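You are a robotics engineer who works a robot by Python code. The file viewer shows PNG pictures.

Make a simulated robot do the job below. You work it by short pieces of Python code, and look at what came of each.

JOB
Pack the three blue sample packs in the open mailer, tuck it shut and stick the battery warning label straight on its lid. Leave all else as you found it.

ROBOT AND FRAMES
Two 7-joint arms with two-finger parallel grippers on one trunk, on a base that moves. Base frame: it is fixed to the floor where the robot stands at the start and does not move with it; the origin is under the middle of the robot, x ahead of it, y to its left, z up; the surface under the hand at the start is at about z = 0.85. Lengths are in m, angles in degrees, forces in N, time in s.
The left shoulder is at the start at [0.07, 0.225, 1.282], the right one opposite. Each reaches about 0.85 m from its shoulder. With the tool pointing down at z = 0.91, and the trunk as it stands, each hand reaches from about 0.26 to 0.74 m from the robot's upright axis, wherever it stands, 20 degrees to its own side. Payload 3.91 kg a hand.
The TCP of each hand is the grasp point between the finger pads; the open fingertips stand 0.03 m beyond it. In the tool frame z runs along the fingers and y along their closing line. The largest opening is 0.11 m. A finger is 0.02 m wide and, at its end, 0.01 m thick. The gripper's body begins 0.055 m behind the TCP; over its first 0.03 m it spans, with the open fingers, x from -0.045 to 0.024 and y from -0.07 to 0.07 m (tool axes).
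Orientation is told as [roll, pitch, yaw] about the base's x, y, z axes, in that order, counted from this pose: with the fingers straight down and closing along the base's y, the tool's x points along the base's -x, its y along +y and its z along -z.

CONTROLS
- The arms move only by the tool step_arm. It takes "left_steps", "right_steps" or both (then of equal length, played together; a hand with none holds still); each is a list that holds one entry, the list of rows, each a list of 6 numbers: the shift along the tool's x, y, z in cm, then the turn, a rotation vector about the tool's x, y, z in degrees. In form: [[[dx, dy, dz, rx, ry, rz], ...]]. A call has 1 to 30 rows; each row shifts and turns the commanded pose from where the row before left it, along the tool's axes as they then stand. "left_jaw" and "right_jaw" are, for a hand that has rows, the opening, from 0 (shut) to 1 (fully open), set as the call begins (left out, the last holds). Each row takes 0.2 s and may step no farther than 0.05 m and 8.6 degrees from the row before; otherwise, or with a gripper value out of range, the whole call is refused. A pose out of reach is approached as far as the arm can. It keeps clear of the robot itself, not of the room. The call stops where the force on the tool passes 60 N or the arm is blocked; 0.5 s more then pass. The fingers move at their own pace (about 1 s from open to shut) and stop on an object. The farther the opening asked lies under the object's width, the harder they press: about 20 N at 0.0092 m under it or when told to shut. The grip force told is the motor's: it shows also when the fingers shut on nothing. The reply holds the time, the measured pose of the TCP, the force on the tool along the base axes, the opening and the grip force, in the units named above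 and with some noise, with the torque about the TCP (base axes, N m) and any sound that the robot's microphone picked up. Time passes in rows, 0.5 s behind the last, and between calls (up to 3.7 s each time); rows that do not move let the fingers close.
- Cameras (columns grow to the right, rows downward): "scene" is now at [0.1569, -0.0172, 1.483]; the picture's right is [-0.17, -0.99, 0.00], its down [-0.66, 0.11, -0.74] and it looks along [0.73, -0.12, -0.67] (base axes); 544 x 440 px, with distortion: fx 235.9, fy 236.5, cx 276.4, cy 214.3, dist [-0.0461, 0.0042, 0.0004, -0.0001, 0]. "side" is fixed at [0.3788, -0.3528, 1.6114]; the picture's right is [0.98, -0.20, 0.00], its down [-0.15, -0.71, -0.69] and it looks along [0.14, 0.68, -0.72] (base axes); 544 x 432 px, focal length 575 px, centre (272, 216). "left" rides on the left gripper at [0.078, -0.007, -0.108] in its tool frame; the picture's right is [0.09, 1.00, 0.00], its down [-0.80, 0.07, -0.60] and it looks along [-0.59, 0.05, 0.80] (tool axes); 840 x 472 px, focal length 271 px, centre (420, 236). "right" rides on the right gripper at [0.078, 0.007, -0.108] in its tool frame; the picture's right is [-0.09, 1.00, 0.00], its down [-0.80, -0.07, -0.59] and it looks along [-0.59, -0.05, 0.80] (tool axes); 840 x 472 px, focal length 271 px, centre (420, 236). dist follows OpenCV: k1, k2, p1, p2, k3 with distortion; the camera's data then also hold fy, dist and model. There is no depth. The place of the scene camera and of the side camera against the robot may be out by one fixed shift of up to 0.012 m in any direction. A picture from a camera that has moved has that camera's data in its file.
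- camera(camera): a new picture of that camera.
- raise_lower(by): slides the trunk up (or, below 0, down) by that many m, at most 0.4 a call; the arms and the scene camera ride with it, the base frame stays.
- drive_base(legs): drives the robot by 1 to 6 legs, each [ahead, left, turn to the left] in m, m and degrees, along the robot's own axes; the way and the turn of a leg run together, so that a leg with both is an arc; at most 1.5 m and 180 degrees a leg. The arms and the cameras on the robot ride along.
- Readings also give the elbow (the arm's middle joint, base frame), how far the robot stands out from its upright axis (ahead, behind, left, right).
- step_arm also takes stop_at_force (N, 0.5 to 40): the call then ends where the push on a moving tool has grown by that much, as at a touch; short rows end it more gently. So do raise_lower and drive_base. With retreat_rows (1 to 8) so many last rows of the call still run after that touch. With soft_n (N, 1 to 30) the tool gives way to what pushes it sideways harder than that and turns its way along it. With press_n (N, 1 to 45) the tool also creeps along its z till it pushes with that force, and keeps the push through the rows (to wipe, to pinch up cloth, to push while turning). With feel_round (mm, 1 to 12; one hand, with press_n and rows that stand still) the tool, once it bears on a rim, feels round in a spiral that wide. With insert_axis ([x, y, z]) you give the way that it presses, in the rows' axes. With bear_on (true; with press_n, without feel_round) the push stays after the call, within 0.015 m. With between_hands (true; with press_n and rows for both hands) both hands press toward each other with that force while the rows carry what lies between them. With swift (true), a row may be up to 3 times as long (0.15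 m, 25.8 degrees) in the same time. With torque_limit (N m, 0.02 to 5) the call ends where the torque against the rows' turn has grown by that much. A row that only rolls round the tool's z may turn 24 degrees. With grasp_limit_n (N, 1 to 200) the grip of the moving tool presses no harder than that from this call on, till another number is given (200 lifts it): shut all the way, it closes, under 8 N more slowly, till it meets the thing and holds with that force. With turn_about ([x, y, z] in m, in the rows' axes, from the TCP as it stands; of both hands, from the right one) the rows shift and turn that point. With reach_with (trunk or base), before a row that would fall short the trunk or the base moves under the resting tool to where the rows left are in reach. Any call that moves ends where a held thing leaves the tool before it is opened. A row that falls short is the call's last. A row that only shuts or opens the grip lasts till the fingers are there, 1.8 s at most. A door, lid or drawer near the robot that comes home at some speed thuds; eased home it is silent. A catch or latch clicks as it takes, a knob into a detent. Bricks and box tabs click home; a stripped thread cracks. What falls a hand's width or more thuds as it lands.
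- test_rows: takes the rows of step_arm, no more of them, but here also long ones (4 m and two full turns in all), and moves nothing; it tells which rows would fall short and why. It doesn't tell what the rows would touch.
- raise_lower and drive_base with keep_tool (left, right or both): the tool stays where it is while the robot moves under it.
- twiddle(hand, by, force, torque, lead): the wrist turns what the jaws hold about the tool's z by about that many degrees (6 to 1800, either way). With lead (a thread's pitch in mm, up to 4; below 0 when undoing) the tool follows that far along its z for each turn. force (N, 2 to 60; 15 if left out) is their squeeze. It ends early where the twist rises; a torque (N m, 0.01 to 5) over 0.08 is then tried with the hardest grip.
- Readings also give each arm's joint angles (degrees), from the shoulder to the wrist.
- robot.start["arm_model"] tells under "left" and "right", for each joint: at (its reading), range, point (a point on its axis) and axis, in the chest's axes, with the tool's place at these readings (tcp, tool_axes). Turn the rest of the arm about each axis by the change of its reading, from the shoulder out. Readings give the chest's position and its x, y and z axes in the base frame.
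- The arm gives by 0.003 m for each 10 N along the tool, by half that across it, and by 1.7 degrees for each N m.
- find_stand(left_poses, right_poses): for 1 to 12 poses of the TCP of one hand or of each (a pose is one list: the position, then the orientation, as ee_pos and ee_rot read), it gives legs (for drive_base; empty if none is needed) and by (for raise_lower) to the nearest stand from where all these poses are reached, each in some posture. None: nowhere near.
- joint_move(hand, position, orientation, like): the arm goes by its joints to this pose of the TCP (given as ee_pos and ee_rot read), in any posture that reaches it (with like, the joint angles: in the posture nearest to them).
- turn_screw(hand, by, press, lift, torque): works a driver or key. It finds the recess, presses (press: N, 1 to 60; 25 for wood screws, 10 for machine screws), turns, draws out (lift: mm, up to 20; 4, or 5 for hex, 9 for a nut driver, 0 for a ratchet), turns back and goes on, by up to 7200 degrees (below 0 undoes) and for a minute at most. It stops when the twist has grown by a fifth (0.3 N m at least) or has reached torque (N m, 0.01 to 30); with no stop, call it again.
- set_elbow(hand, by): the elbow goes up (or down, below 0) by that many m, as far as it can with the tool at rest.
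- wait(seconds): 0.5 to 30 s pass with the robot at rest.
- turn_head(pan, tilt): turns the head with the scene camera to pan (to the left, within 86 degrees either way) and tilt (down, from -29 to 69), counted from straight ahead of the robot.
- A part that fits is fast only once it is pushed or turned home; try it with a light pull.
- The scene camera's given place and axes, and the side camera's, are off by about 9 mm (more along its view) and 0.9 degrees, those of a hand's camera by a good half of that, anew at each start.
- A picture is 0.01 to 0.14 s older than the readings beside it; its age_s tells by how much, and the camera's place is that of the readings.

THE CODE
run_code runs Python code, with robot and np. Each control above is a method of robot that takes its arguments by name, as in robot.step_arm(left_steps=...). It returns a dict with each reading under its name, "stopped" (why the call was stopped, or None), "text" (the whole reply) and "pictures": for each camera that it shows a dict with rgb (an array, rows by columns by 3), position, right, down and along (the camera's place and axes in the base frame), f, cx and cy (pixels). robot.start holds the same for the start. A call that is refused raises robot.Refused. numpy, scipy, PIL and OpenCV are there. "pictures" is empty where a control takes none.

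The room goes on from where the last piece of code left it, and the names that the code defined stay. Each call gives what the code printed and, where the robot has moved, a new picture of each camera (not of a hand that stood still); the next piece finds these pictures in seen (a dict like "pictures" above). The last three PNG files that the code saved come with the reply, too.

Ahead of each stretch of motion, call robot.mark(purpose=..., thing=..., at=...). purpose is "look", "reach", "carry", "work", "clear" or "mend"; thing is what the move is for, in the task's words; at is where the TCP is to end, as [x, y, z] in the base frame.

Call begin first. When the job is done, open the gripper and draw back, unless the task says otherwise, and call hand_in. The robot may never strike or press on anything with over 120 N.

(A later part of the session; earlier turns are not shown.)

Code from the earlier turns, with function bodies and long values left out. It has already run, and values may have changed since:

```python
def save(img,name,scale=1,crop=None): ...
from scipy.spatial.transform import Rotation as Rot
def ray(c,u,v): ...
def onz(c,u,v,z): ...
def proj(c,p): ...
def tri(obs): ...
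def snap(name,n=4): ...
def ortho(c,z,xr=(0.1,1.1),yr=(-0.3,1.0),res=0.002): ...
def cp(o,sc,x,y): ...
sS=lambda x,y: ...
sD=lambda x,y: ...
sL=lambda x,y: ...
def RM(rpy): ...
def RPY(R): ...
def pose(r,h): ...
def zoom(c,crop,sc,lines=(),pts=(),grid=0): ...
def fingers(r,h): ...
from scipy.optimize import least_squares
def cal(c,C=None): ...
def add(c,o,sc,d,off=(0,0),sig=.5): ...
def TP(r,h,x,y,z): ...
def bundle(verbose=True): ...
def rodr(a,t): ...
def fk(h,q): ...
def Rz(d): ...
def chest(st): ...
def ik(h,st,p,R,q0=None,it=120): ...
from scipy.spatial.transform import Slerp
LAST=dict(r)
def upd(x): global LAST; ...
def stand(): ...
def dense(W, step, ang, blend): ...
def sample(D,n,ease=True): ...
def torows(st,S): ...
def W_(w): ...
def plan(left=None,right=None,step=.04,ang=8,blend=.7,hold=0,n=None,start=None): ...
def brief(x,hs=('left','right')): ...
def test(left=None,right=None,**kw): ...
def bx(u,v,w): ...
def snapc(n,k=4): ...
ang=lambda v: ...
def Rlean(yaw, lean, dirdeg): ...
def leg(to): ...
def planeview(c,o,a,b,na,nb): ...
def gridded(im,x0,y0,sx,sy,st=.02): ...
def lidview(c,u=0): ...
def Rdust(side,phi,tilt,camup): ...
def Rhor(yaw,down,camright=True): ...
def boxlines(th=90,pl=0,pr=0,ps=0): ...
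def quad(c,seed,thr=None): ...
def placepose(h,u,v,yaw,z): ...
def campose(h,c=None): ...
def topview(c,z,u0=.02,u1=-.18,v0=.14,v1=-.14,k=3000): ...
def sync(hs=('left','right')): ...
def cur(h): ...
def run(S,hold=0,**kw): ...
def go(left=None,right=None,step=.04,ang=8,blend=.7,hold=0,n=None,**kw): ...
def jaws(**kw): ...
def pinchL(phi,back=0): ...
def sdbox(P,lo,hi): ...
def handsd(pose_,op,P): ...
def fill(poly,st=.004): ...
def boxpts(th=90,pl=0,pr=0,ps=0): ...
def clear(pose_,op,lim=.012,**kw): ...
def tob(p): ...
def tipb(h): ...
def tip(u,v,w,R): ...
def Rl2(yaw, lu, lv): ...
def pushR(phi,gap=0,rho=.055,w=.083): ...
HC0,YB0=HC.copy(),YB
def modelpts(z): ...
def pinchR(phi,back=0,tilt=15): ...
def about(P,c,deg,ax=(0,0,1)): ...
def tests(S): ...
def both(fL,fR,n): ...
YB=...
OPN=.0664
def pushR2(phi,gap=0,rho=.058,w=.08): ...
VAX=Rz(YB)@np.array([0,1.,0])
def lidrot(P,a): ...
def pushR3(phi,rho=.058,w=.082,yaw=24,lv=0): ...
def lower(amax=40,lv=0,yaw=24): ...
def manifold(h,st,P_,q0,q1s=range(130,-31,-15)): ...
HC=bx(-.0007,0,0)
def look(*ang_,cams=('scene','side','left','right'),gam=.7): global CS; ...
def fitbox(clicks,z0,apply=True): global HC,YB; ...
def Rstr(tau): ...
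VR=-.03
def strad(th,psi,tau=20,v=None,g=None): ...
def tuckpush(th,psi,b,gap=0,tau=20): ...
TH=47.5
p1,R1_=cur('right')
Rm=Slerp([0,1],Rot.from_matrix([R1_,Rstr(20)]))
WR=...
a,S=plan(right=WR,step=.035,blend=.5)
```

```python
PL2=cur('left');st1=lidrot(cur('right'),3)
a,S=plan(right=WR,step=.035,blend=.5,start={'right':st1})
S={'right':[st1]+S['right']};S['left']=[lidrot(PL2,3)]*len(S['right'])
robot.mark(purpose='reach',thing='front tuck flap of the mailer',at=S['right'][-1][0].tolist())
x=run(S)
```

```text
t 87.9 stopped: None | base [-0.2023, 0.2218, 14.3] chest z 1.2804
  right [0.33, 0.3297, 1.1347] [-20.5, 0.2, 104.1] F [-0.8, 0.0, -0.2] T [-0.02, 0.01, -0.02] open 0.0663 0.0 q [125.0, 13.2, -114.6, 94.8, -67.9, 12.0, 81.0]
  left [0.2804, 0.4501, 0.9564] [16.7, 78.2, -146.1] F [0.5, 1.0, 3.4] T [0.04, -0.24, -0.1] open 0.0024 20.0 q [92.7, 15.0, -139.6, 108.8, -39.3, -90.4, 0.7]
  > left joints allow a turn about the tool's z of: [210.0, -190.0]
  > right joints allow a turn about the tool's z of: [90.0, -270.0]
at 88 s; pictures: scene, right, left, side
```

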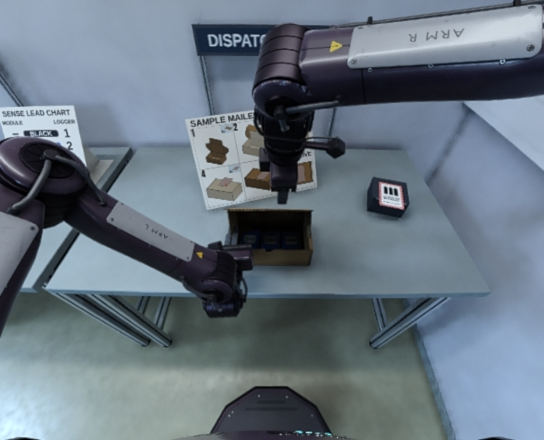

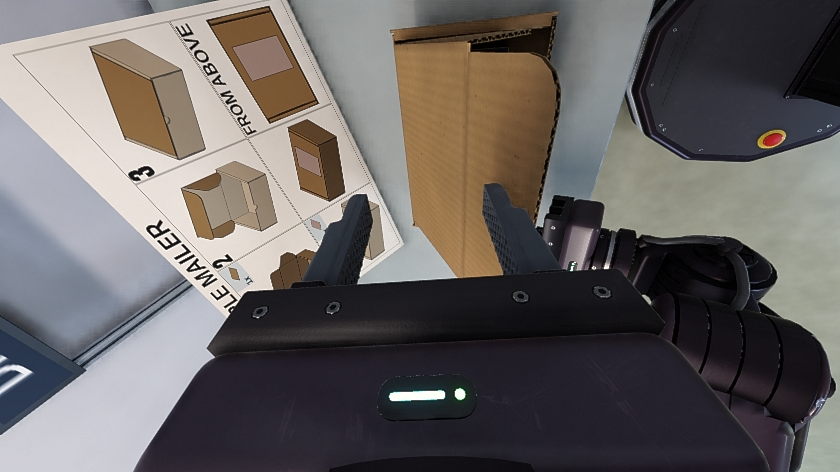

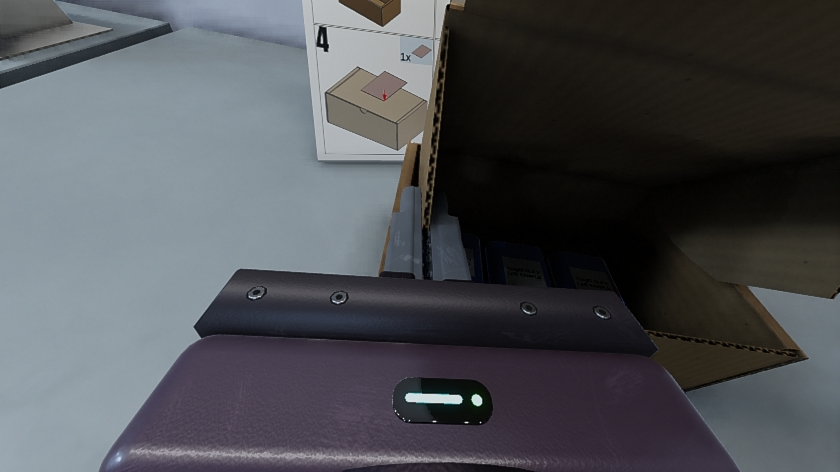

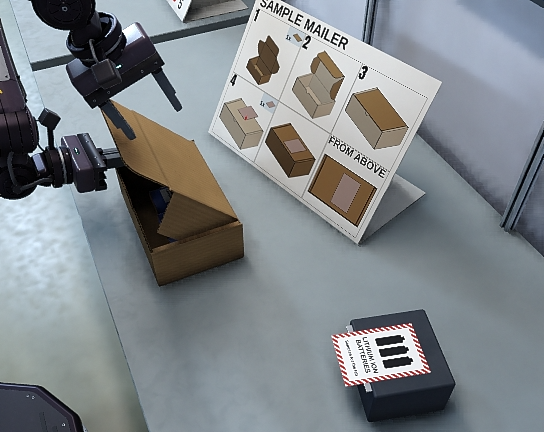

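```python
sync();look(47.5,95,90,0);print(tipb('left'),tipb('right'))
for ps in range(68,96,3): print(ps,clear(cur('left'),.003,th=TH,pl=95,pr=90,ps=ps))
```

```text
sync left [-0.6  0.5 -2.2] [-0.07  0.38 -0.12]
sync right [ 0.8  3.1 -0.1] [-0.16 -0.43  0.14]
[-0.093   0.0996  0.0166] [-0.0898 -0.0273  0.1743]
68 ['f+/rim 12', 'f-/rim 6', 'f+/dL 1', 'f-/dL 2']
71 ['f+/rim 12', 'f-/rim 6', 'f+/dL 1', 'f-/dL 2']
74 ['f+/rim 12', 'f-/rim 6', 'f+/dL 1', 'f-/dL 2', 'body/tuck 10']
77 ['f+/rim 12', 'f-/rim 6', 'f+/dL 1', 'f-/dL 2', 'body/tuck 7']
80 ['f+/rim 12', 'f-/rim 6', 'f+/dL 1', 'f-/dL 2', 'body/tuck 6']
83 ['f+/rim 12', 'f-/rim 6', 'f+/dL 1', 'f-/dL 2', 'body/tuck 7']
86 ['f+/rim 12', 'f-/rim 6', 'f+/dL 1', 'f-/dL 2', 'body/tuck 10']
89 ['f+/rim 12', 'f-/rim 6', 'f+/dL 1', 'f-/dL 2']
92 ['f+/rim 12', 'f-/rim 6', 'f+/dL 1', 'f-/dL 2', 'f+/tuck 12']
95 ['f+/rim 12', 'f-/rim 6', 'f+/dL 1', 'f-/dL 2', 'f+/tuck 10']
at 88 s; pictures: a.png, b.png, c.png
```

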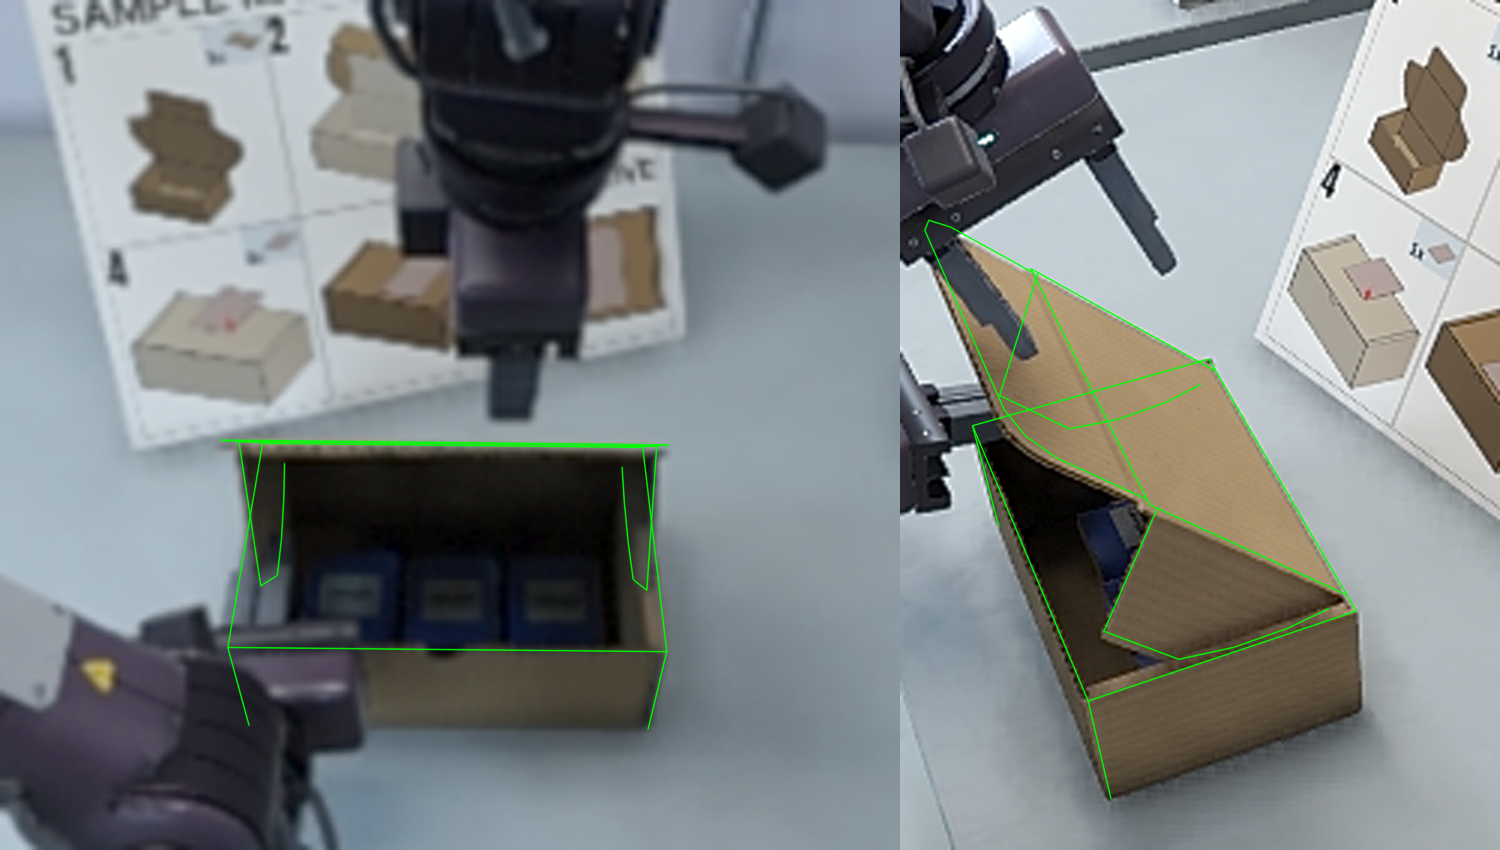

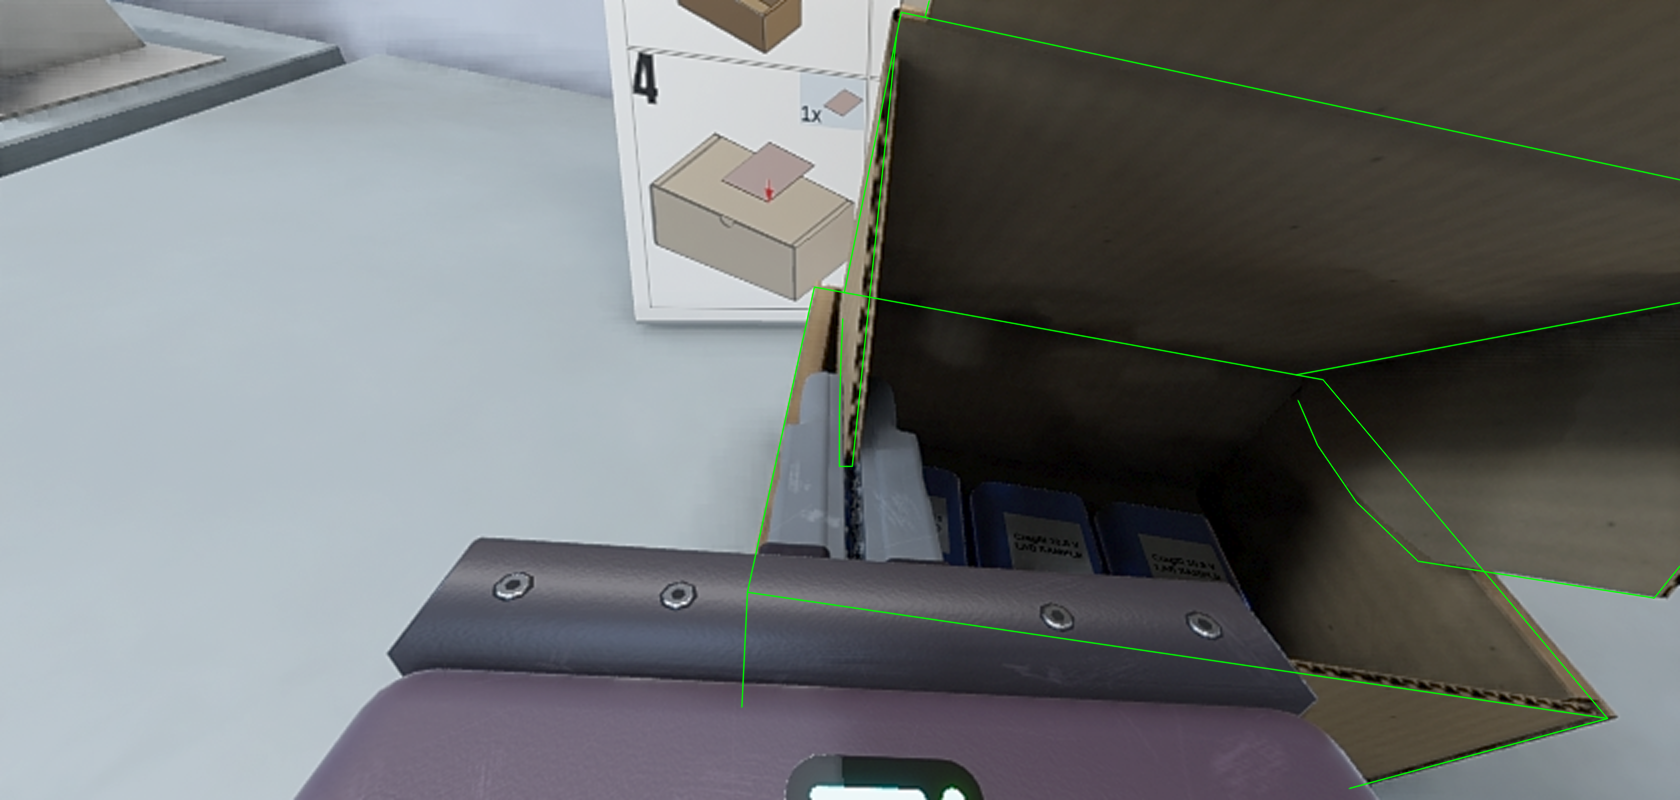

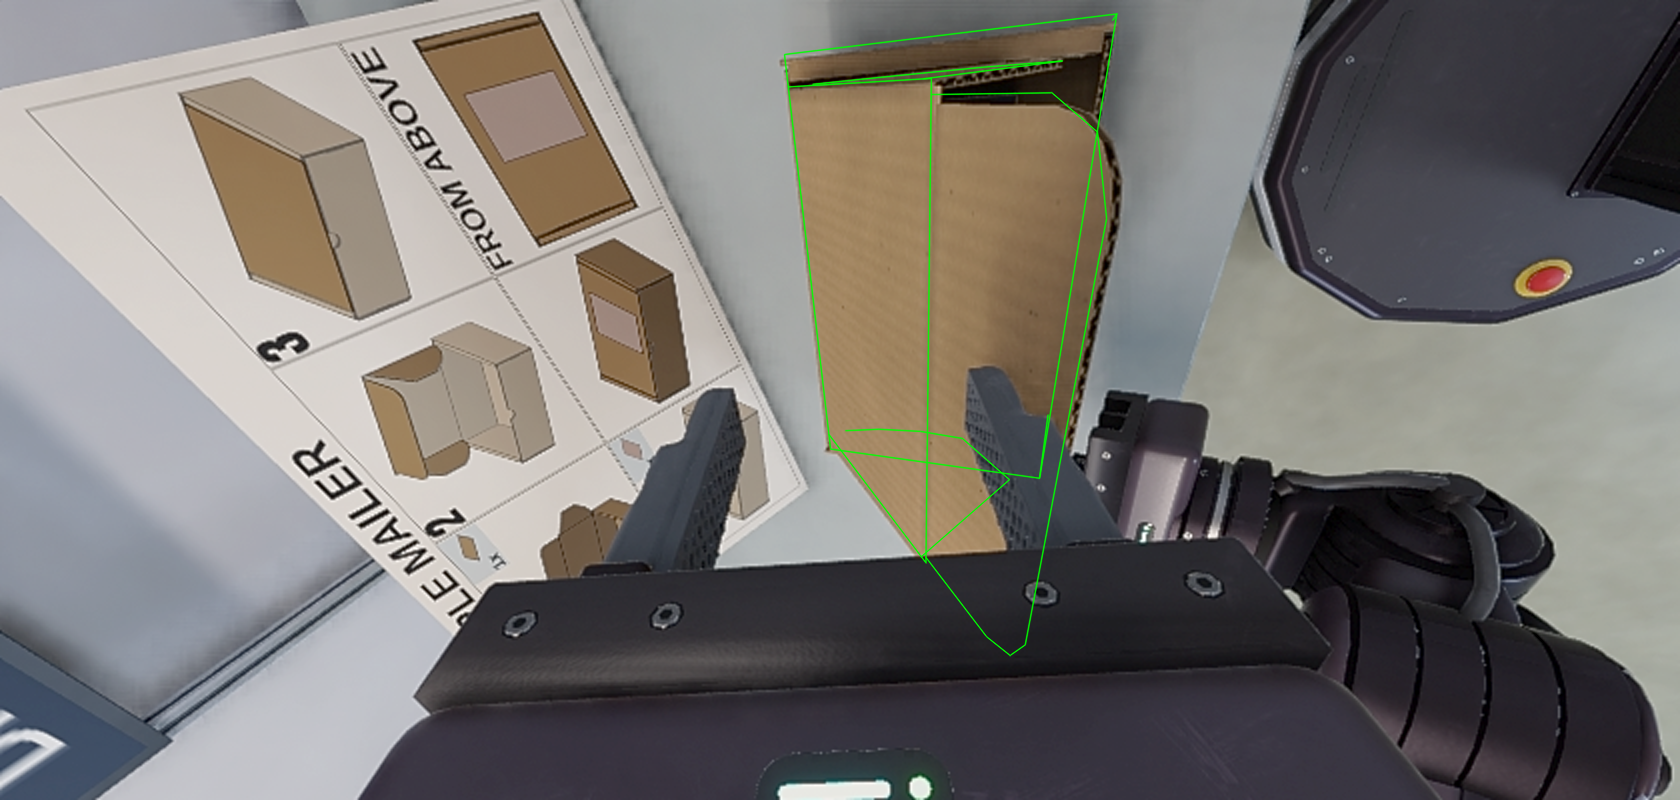

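```python
TH=47.0;HC=bx(-.0007,.0005,0)
S={'right':[tuckpush(TH,ps,.061) for ps in(2,12,26,40,54,68,80)]+[strad(TH+.5,89),strad(TH+.3,93)]}
robot.mark(purpose='work',thing='front tuck flap of the mailer',at=S['right'][-1][0].tolist())
x=run(S,hold=2,stop_at_force=10);brief(x,['left'])
```

```text
t 93.0 stopped: None | base [-0.2023, 0.2218, 14.3] chest z 1.2804
  right [0.3078, 0.3236, 1.0365] [-19.8, 0.0, 104.1] F [-0.4, -0.4, 3.3] T [-0.05, 0.09, -0.02] open 0.0663 0.1 q [115.6, 13.1, -118.8, 100.0, -62.0, 0.7, 85.8]
  > left_mean force: [0.09, -0.28, -0.14]
  > right_mean force: [-1.1, 0.52, 3.91]
  > right joints allow a turn about the tool's z of: [90.0, -270.0]
t 93.0 stopped: None | base [-0.2023, 0.2218, 14.3] chest z 1.2804
  left [0.2795, 0.4498, 0.9524] [15.7, 77.3, -147.3] F [-0.7, -0.2, 0.3] T [-0.12, 0.09, -0.16] open 0.0024 20.0 q [92.9, 15.0, -139.7, 109.0, -39.4, -89.5, 0.8]
  > left_mean force: [0.09, -0.28, -0.14]
  > right_mean force: [-1.1, 0.52, 3.91]
  > right joints allow a turn about the tool's z of: [90.0, -270.0]
at 93 s; pictures: scene, right, side
```

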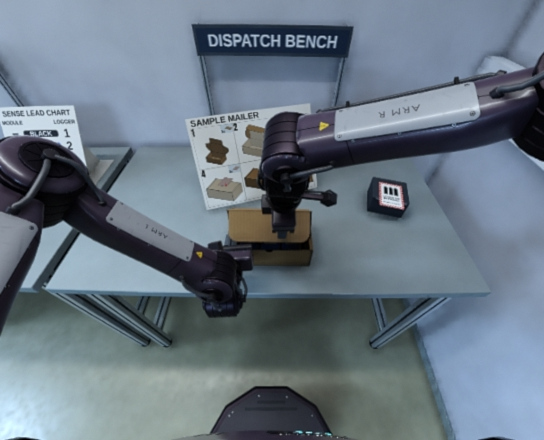

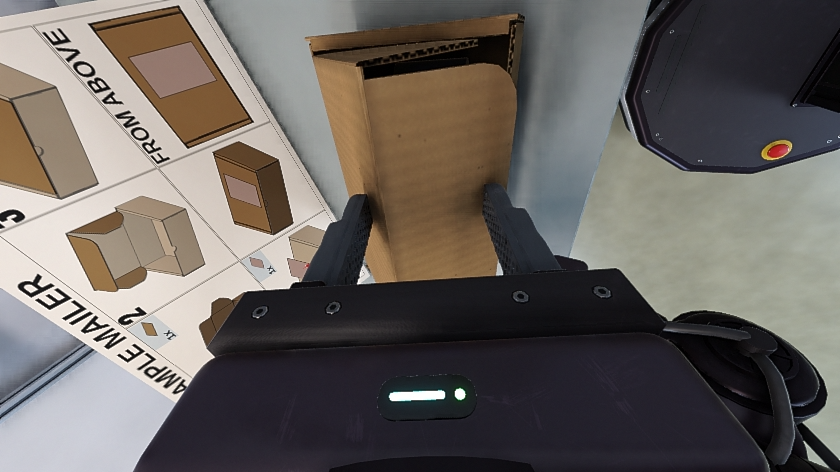

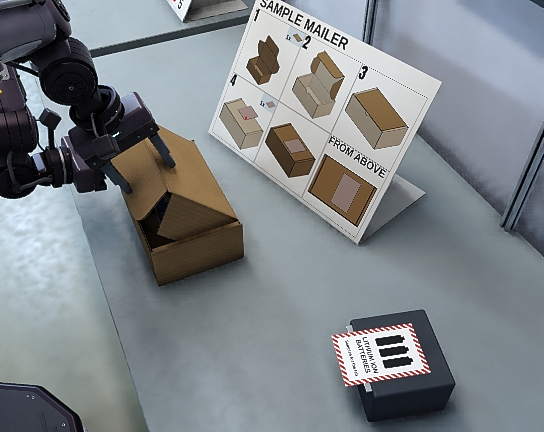

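```python
sync();look(47,95,90,93);print(tipb('left'),tipb('right'))
```

```text
sync left [-0.6 -0.1 -2.6] [-0.17  0.78 -0.21]
sync right [-2.6 -0.6  1.6] [-0.13  0.27  0.08]
[-0.093   0.099   0.0136] [-0.1121 -0.0299  0.077 ]
at 93 s; pictures: a.png, b.png, c.png
```

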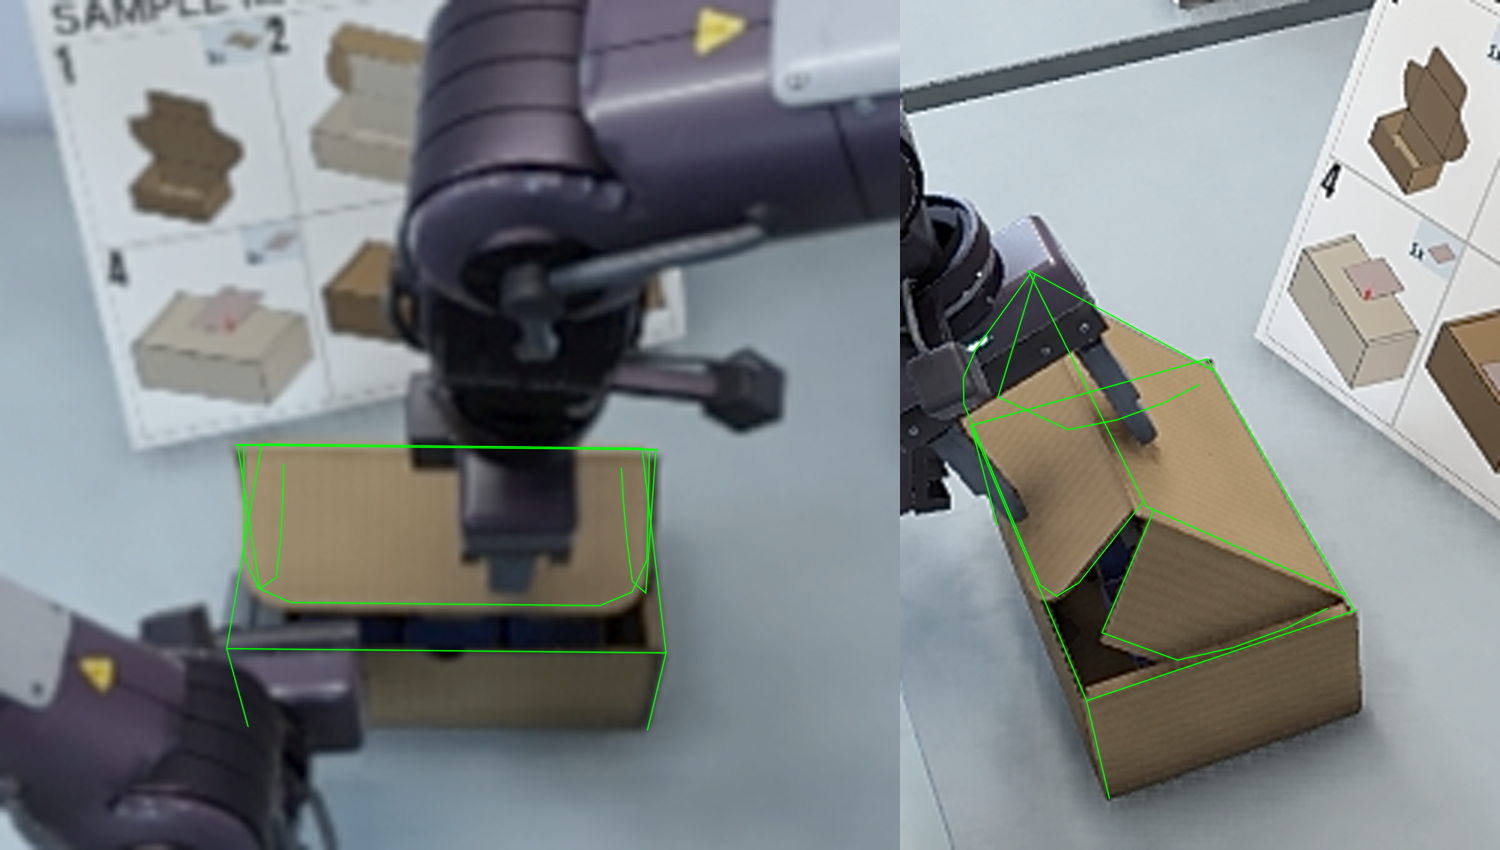

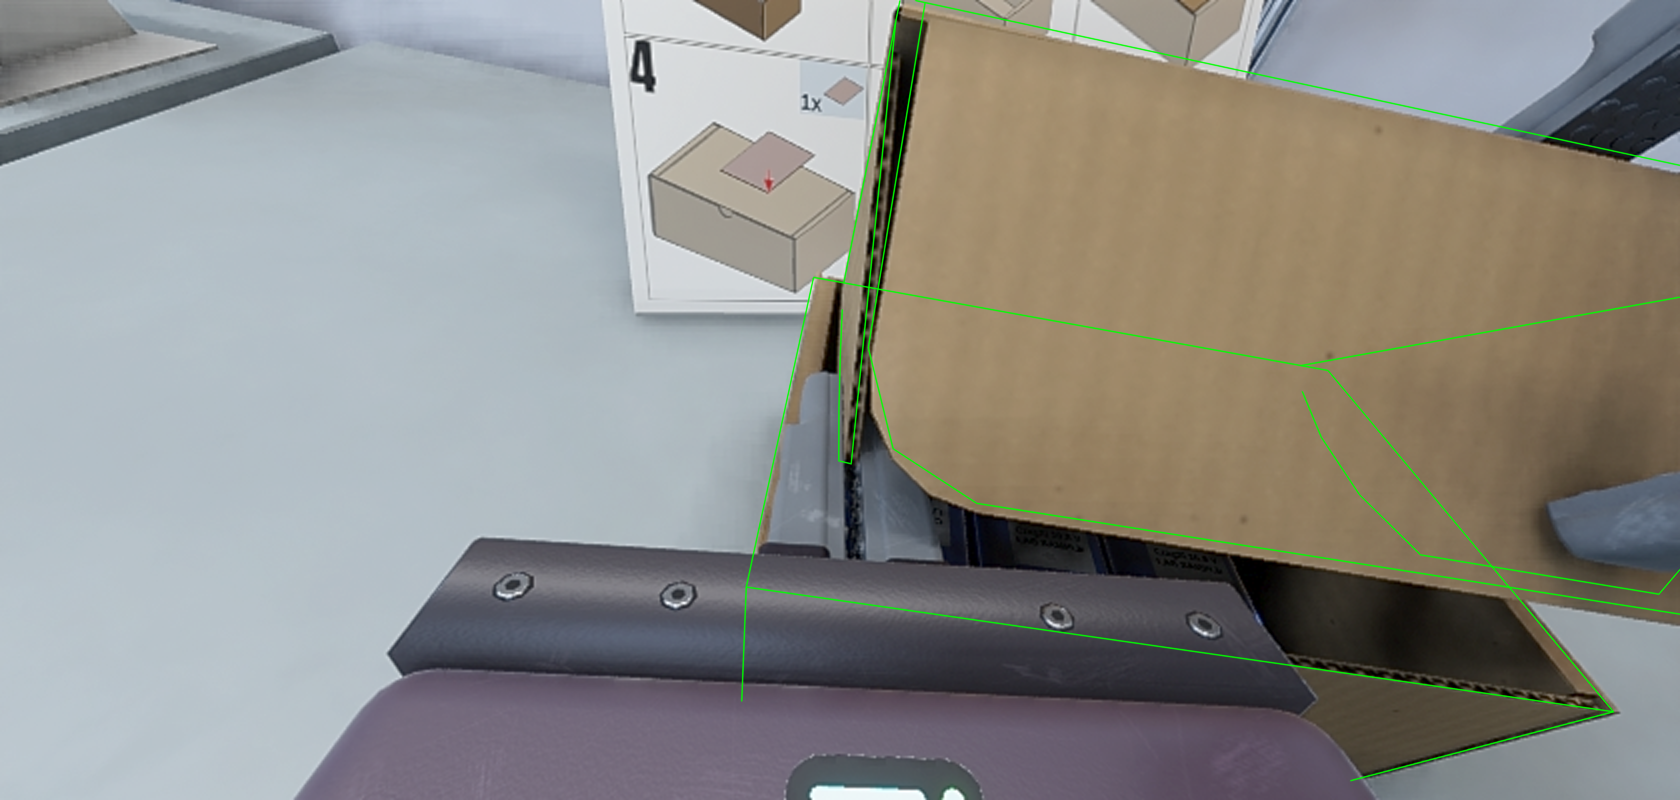

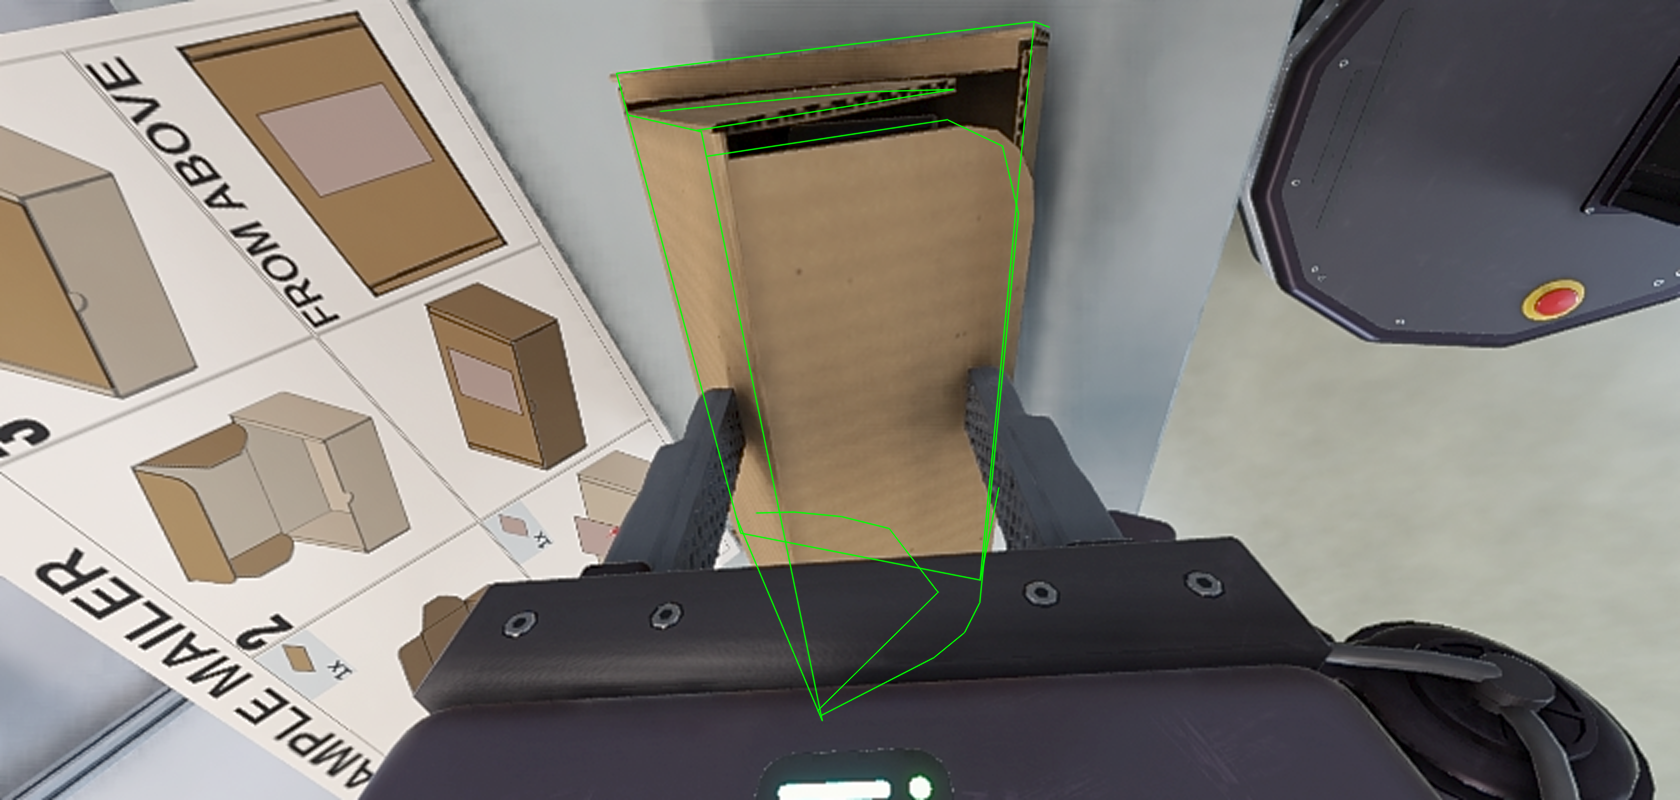

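```python
p0,R0_=cur('left')
RW=Rl2(YB+165,10,-15)
WL=[(p0-R0_[:,2]*.085+[0,0,.004],R0_),tip(-.17,.18,.07,Slerp([0,1],Rot.from_matrix([R0_,RW]))(.45).as_matrix()),tip(-.08,.19,.07,RW)]
a,SL=plan(left=WL,step=.03,blend=.5);n=len(SL['left'])
seq=[(46.5,96),(46,100),(45,105),(43.5,109),(41.5,111),(39,111),(36.5,111),(35,111)]
S={'left':SL['left'],'right':[cur('right')]*(n-len(seq))+[strad(*q_) for q_ in seq]}
print(n)
for i,q_ in enumerate(S['left']):
    th,ps=([(46.5,94)]*(n-len(seq))+seq)[i];print(clear(q_,.02,th=th,pl=90,pr=90,ps=ps))
t_=robot.test_rows(**{h+'_steps':[torows(cur(h),S[h])] for h in S})['text'];print(t_)
if t_.startswith('every'):
    robot.mark(purpose='clear',thing='left dust flap of the mailer',at=S['left'][-1][0].tolist())
    x=jaws(left_jaw=.18)
    robot.mark(purpose='work',thing='lid and tuck flap of the mailer',at=S['right'][-1][0].tolist())
    x=run(S,hold=2)
```

```text
14
['f-/rim 5', 'f-/dL 4', 'f+/tuck 8']
['f-/rim 11', 'f-/dL 4', 'f+/tuck 7']
['f+/tuck 6']
[]
[]
[]
[]
[]
[]
[]
[]
[]
[]
[]
left hand would fall short: row 3, 6, 7, 8, 9, 10, 11, 12, 13 (row 3: the arm would meet the robot's body; short by 0.019 m and 0.0 degrees; another posture of the arm reaches the last pose; with reach_with the robot looks for a place from which the rows are in reach)
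at 93 s; pictures: scene, side
```

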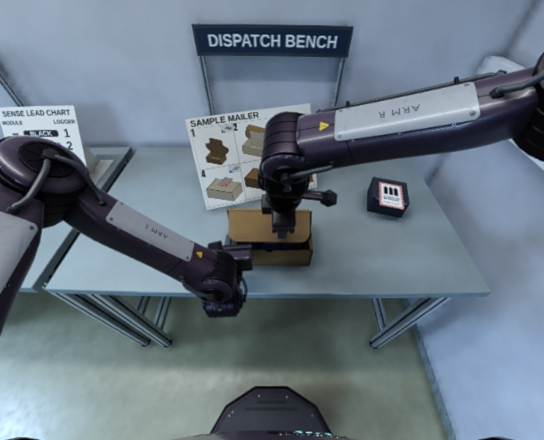

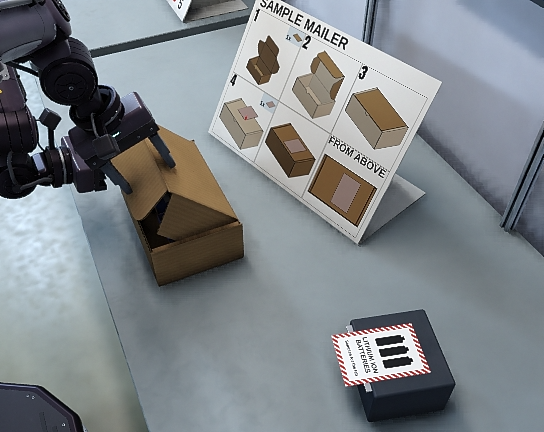

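```python
sync();look(35,90,90,111);print(tipb('left'),tipb('right'))
```

```text
sync left [0. 0. 0.] [0. 0. 0.]
sync right [0. 0. 0.] [0. 0. 0.]
[-0.093   0.099   0.0136] [-0.1121 -0.0299  0.077 ]
at 93 s; pictures: a.png, b.png, c.png
```

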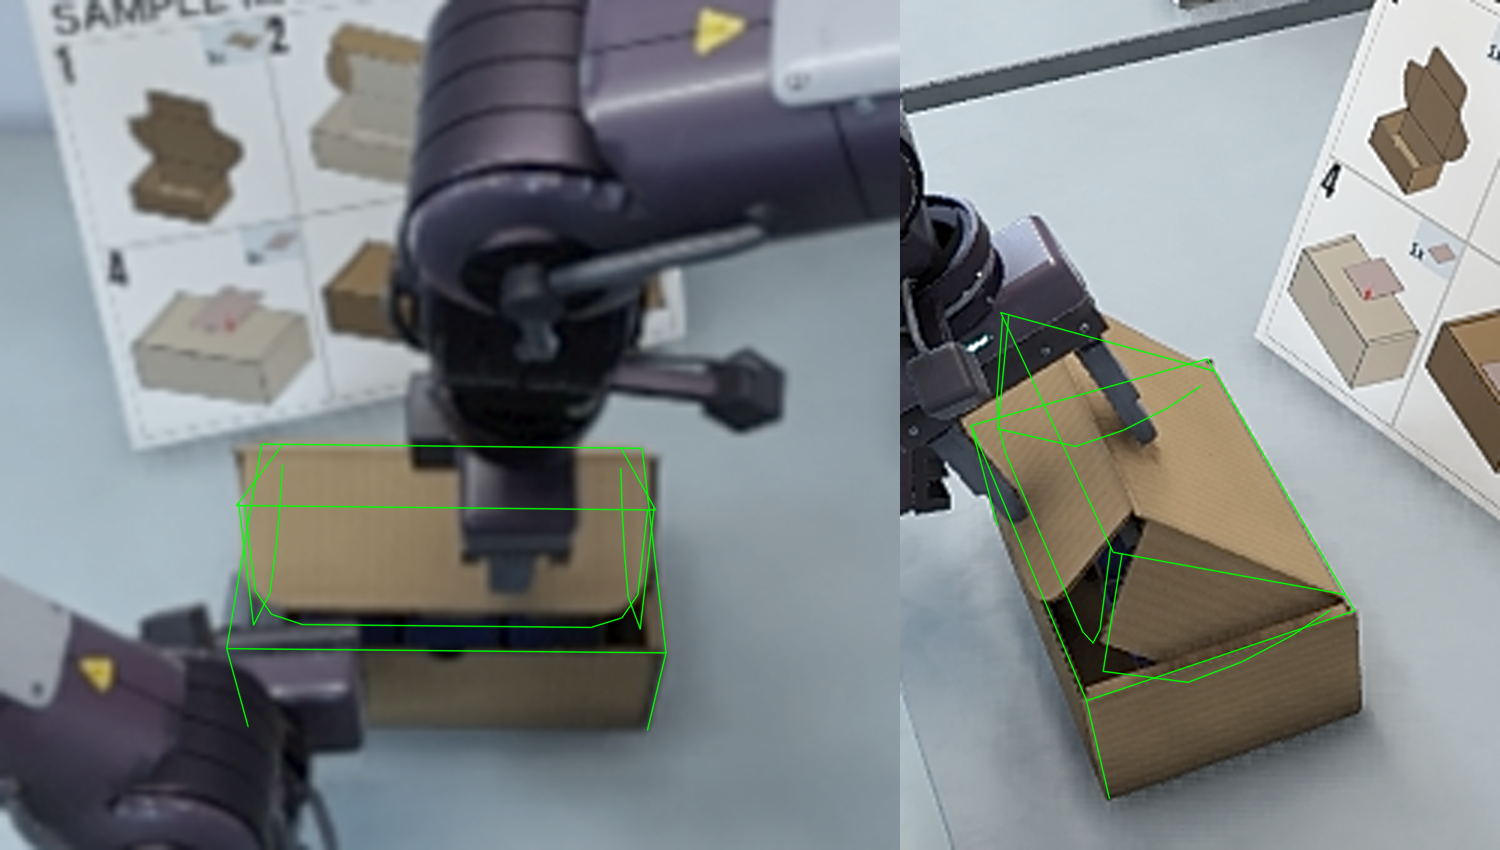

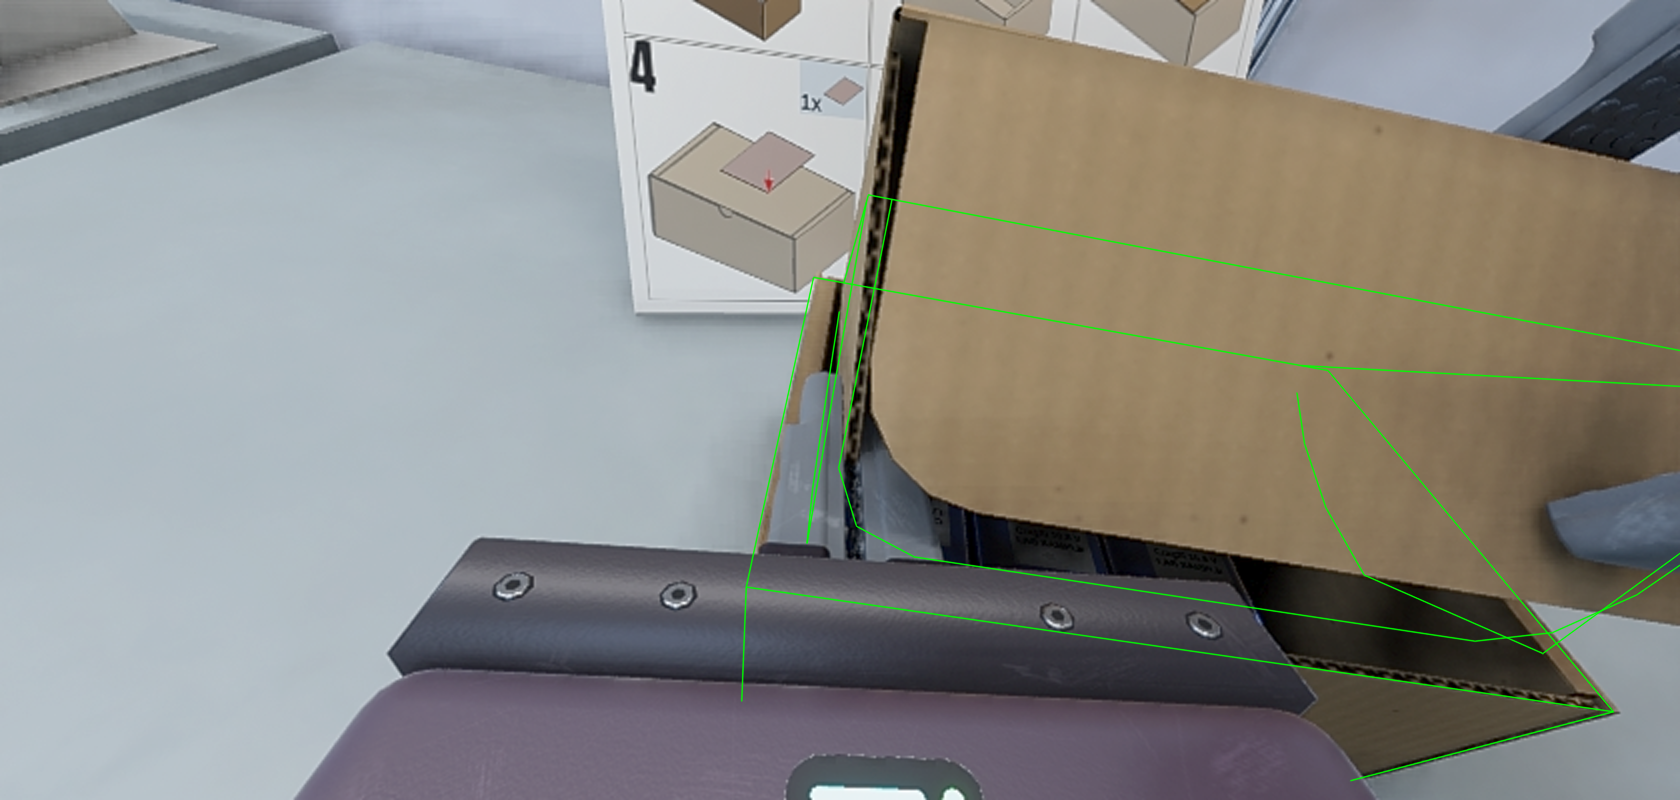

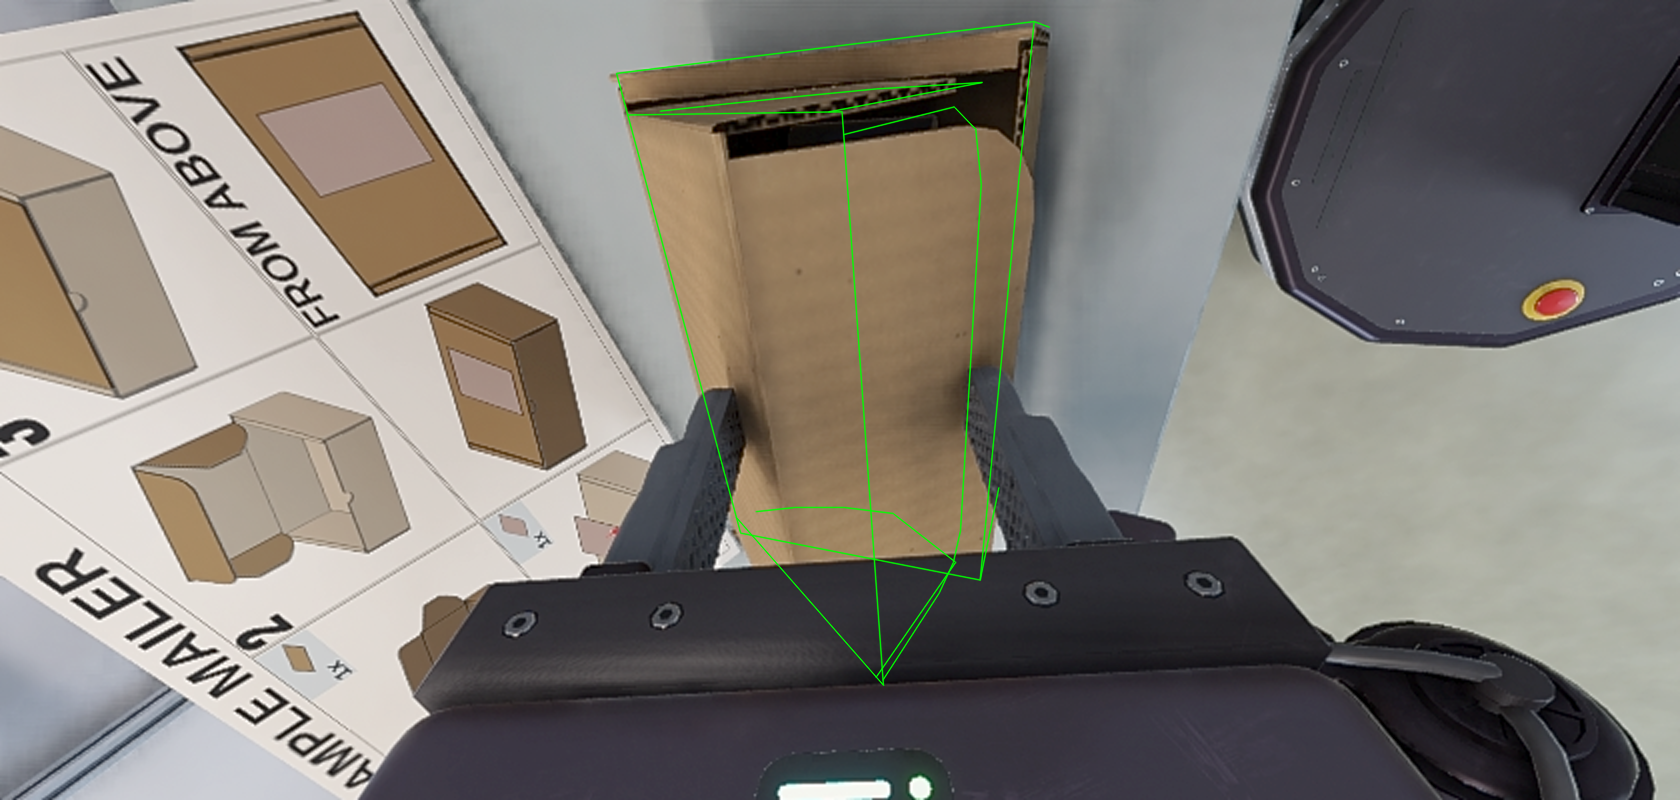

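```python
res={}
for d,yw,pt,yw2 in((.048,-10,0,-35),(.045,-15,0,-45),(.045,0,0,-35),(.045,-15,5,-45)):
    t0=p0+R0_[:,2]*.03;Ra=Rz(yw)@rodr(VAX,np.radians(pt))@R0_;ta=t0-R0_[:,2]*d+VAX*.006+[0,0,.002]
    Rb_=Rz(yw2)@rodr(VAX,np.radians(20))@R0_
    WL=[(ta-Ra[:,2]*.03,Ra),tip(-.15,.165,.045,Rb_),tip(-.08,.19,.07,RW)]
    a,SL=plan(left=WL,step=.025,ang=7,blend=.35);n=len(SL['left'])
    S={'left':SL['left'],'right':[cur('right')]*(n-len(seq))+[strad(*q_) for q_ in seq]};res[(d,yw,pt)]=S
    print((d,yw,pt),n,[clear(q_,.024,lim=.006,th=th,pl=90,pr=90,ps=ps) for q_,(th,ps) in zip(S['left'],[(46.5,94)]*(n-len(seq))+seq)]);tests(S)
```

```text
(0.048, -10, 0) 15 [['f-/rim 5'], [], [], [], [], [], [], [], [], [], [], [], [], [], []]
left hand would fall short: row 4, 5, 6, 7, 8, 9, 10, 11, 12, 13, 14, 15 (row 4: joint 3, 5 at its end (1 is at the shoulder); short by 0.008 m and 4.0 degrees; another posture of the arm reaches the last pose; with reach_with the robot looks for a place from which the rows are in reach)
(0.045, -15, 0) 16 [['f-/rim 5'], [], [], [], [], [], [], [], [], [], [], [], [], [], [], []]
left hand would fall short: row 3, 4, 5, 6, 7, 8, 9, 10, 11, 12, 13, 14, 15, 16 (row 3: joint 3, 5 at its end (1 is at the shoulder); short by 0.003 m and 1.0 degrees; another posture of the arm reaches the last pose; with reach_with the robot looks for a place from which the rows are in reach)
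(0.045, 0, 0) 16 [['f-/rim 5'], [], [], [], [], [], [], [], [], [], [], [], [], [], [], []]
left hand would fall short: row 5, 6, 7, 8, 9, 10, 11, 12, 13, 14, 15, 16 (row 5: joint 3 at its end (1 is at the shoulder); short by 0.01 m and 5.0 degrees; another posture of the arm reaches the last pose; with reach_with the robot looks for a place from which the rows are in reach)
(0.045, -15, 5) 16 [['f-/rim 5'], [], [], [], [], [], [], [], [], [], [], [], [], [], [], []]
left hand would fall short: row 3, 4, 5, 6, 7, 8, 9, 10, 11, 12, 13, 14, 15 (row 3: joint 3 at its end (1 is at the shoulder); short by 0.016 m and 6.0 degrees; another posture of the arm reaches the last pose; with reach_with the robot looks for a place from which the rows are in reach)
at 93 s; pictures: scene, side
```

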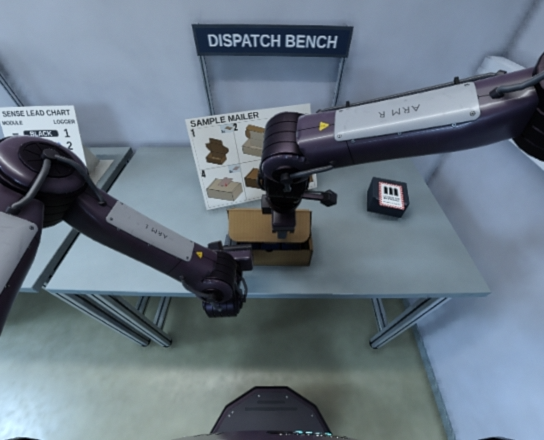

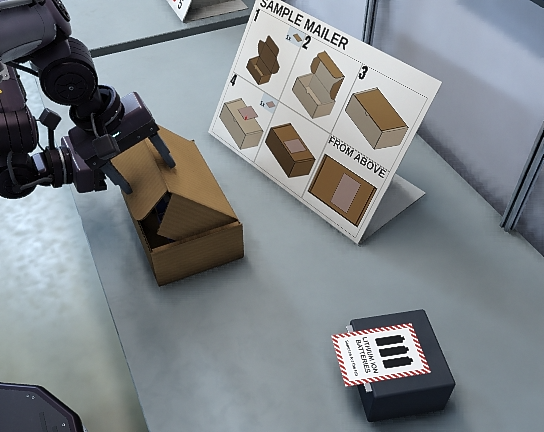

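```python
RW=Rl2(YB+175,10,-10)
for d,pt,vv,ww in((.047,25,.145,.045),(.047,15,.14,.05),(.047,35,.14,.05),(.047,5,.15,.04)):
    t0=p0+R0_[:,2]*.03;Ra=R0_;ta=t0-R0_[:,2]*d+VAX*.005+[0,0,.002]
    Rb_=rodr(VAX,np.radians(pt))@R0_
    WL=[(ta-Ra[:,2]*.03,Ra),tip(-.145,vv,ww,Rb_),tip(-.1,.19,.08,RW)]
    a,SL=plan(left=WL,step=.025,ang=7,blend=.35);n=len(SL['left'])
    S={'left':SL['left'],'right':[cur('right')]*(n-len(seq))+[strad(*q_) for q_ in seq]};res[pt]=S
    print((d,pt),n,[clear(q_,.024,lim=.006,th=th,pl=90,pr=90,ps=ps) for q_,(th,ps) in zip(S['left'],[(46.5,94)]*(n-len(seq))+seq)]);tests(S)
q=np.array(LAST['left_joint angles'])
for P_ in res[25]['left']:
    q,e,mg,P=ik('left',stand(),*P_,q,it=20);print(q.round(0),round(e,4))
```

```text
(0.047, 25) 14 [['f-/rim 5'], [], [], ['f+/tuck 5'], [], [], [], [], [], [], [], [], [], []]
every row is in reach
(0.047, 15) 14 [['f-/rim 5'], [], [], [], [], [], [], [], [], [], [], [], [], []]
every row is in reach
(0.047, 35) 14 [['f-/rim 5'], [], [], ['f+/tuck 4'], ['f+/tuck 3'], [], [], [], [], [], [], [], [], []]
every row is in reach
(0.047, 5) 15 [['f-/rim 5'], [], [], [], [], [], [], [], [], [], [], [], [], [], []]
left hand would fall short: row 7, 8 (row 7: joint 3 at its end (1 is at the shoulder); short by 0.009 m and 6.0 degrees; another posture of the arm reaches the last pose; with reach_with the robot looks for a place from which the rows are in reach)
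[  92.   16. -139.  110.  -41.  -91.    2.] 0.0
[  91.   19. -137.  113.  -43.  -94.    1.] 0.0
[  89.   23. -134.  118.  -45.  -96.   -1.] 0.0
[  92.   28. -131.  122.  -48.  -88.   -2.] 0.0
[  96.   34. -128.  126.  -51.  -79.   -5.] 0.0
[  98.   39. -124.  128.  -54.  -69.   -7.] 0.0
[ 103.   43. -124.  129.  -53.  -57.  -12.] 0.0
[ 107.   48. -124.  127.  -51.  -45.  -19.] 0.0
[ 109.   50. -122.  124.  -52.  -33.  -24.] 0.0
[ 110.   52. -120.  120.  -54.  -21.  -28.] 0.0
[ 111.   51. -118.  114.  -57.  -10.  -32.] 0.0
[ 112.   50. -117.  107.  -59.    1.  -37.] 0.0
[ 112.   48. -117.  102.  -62.    8.  -40.] 0.0
[ 112.   46. -117.   99.  -63.   12.  -42.] 0.0
at 93 s; pictures: scene, side
```

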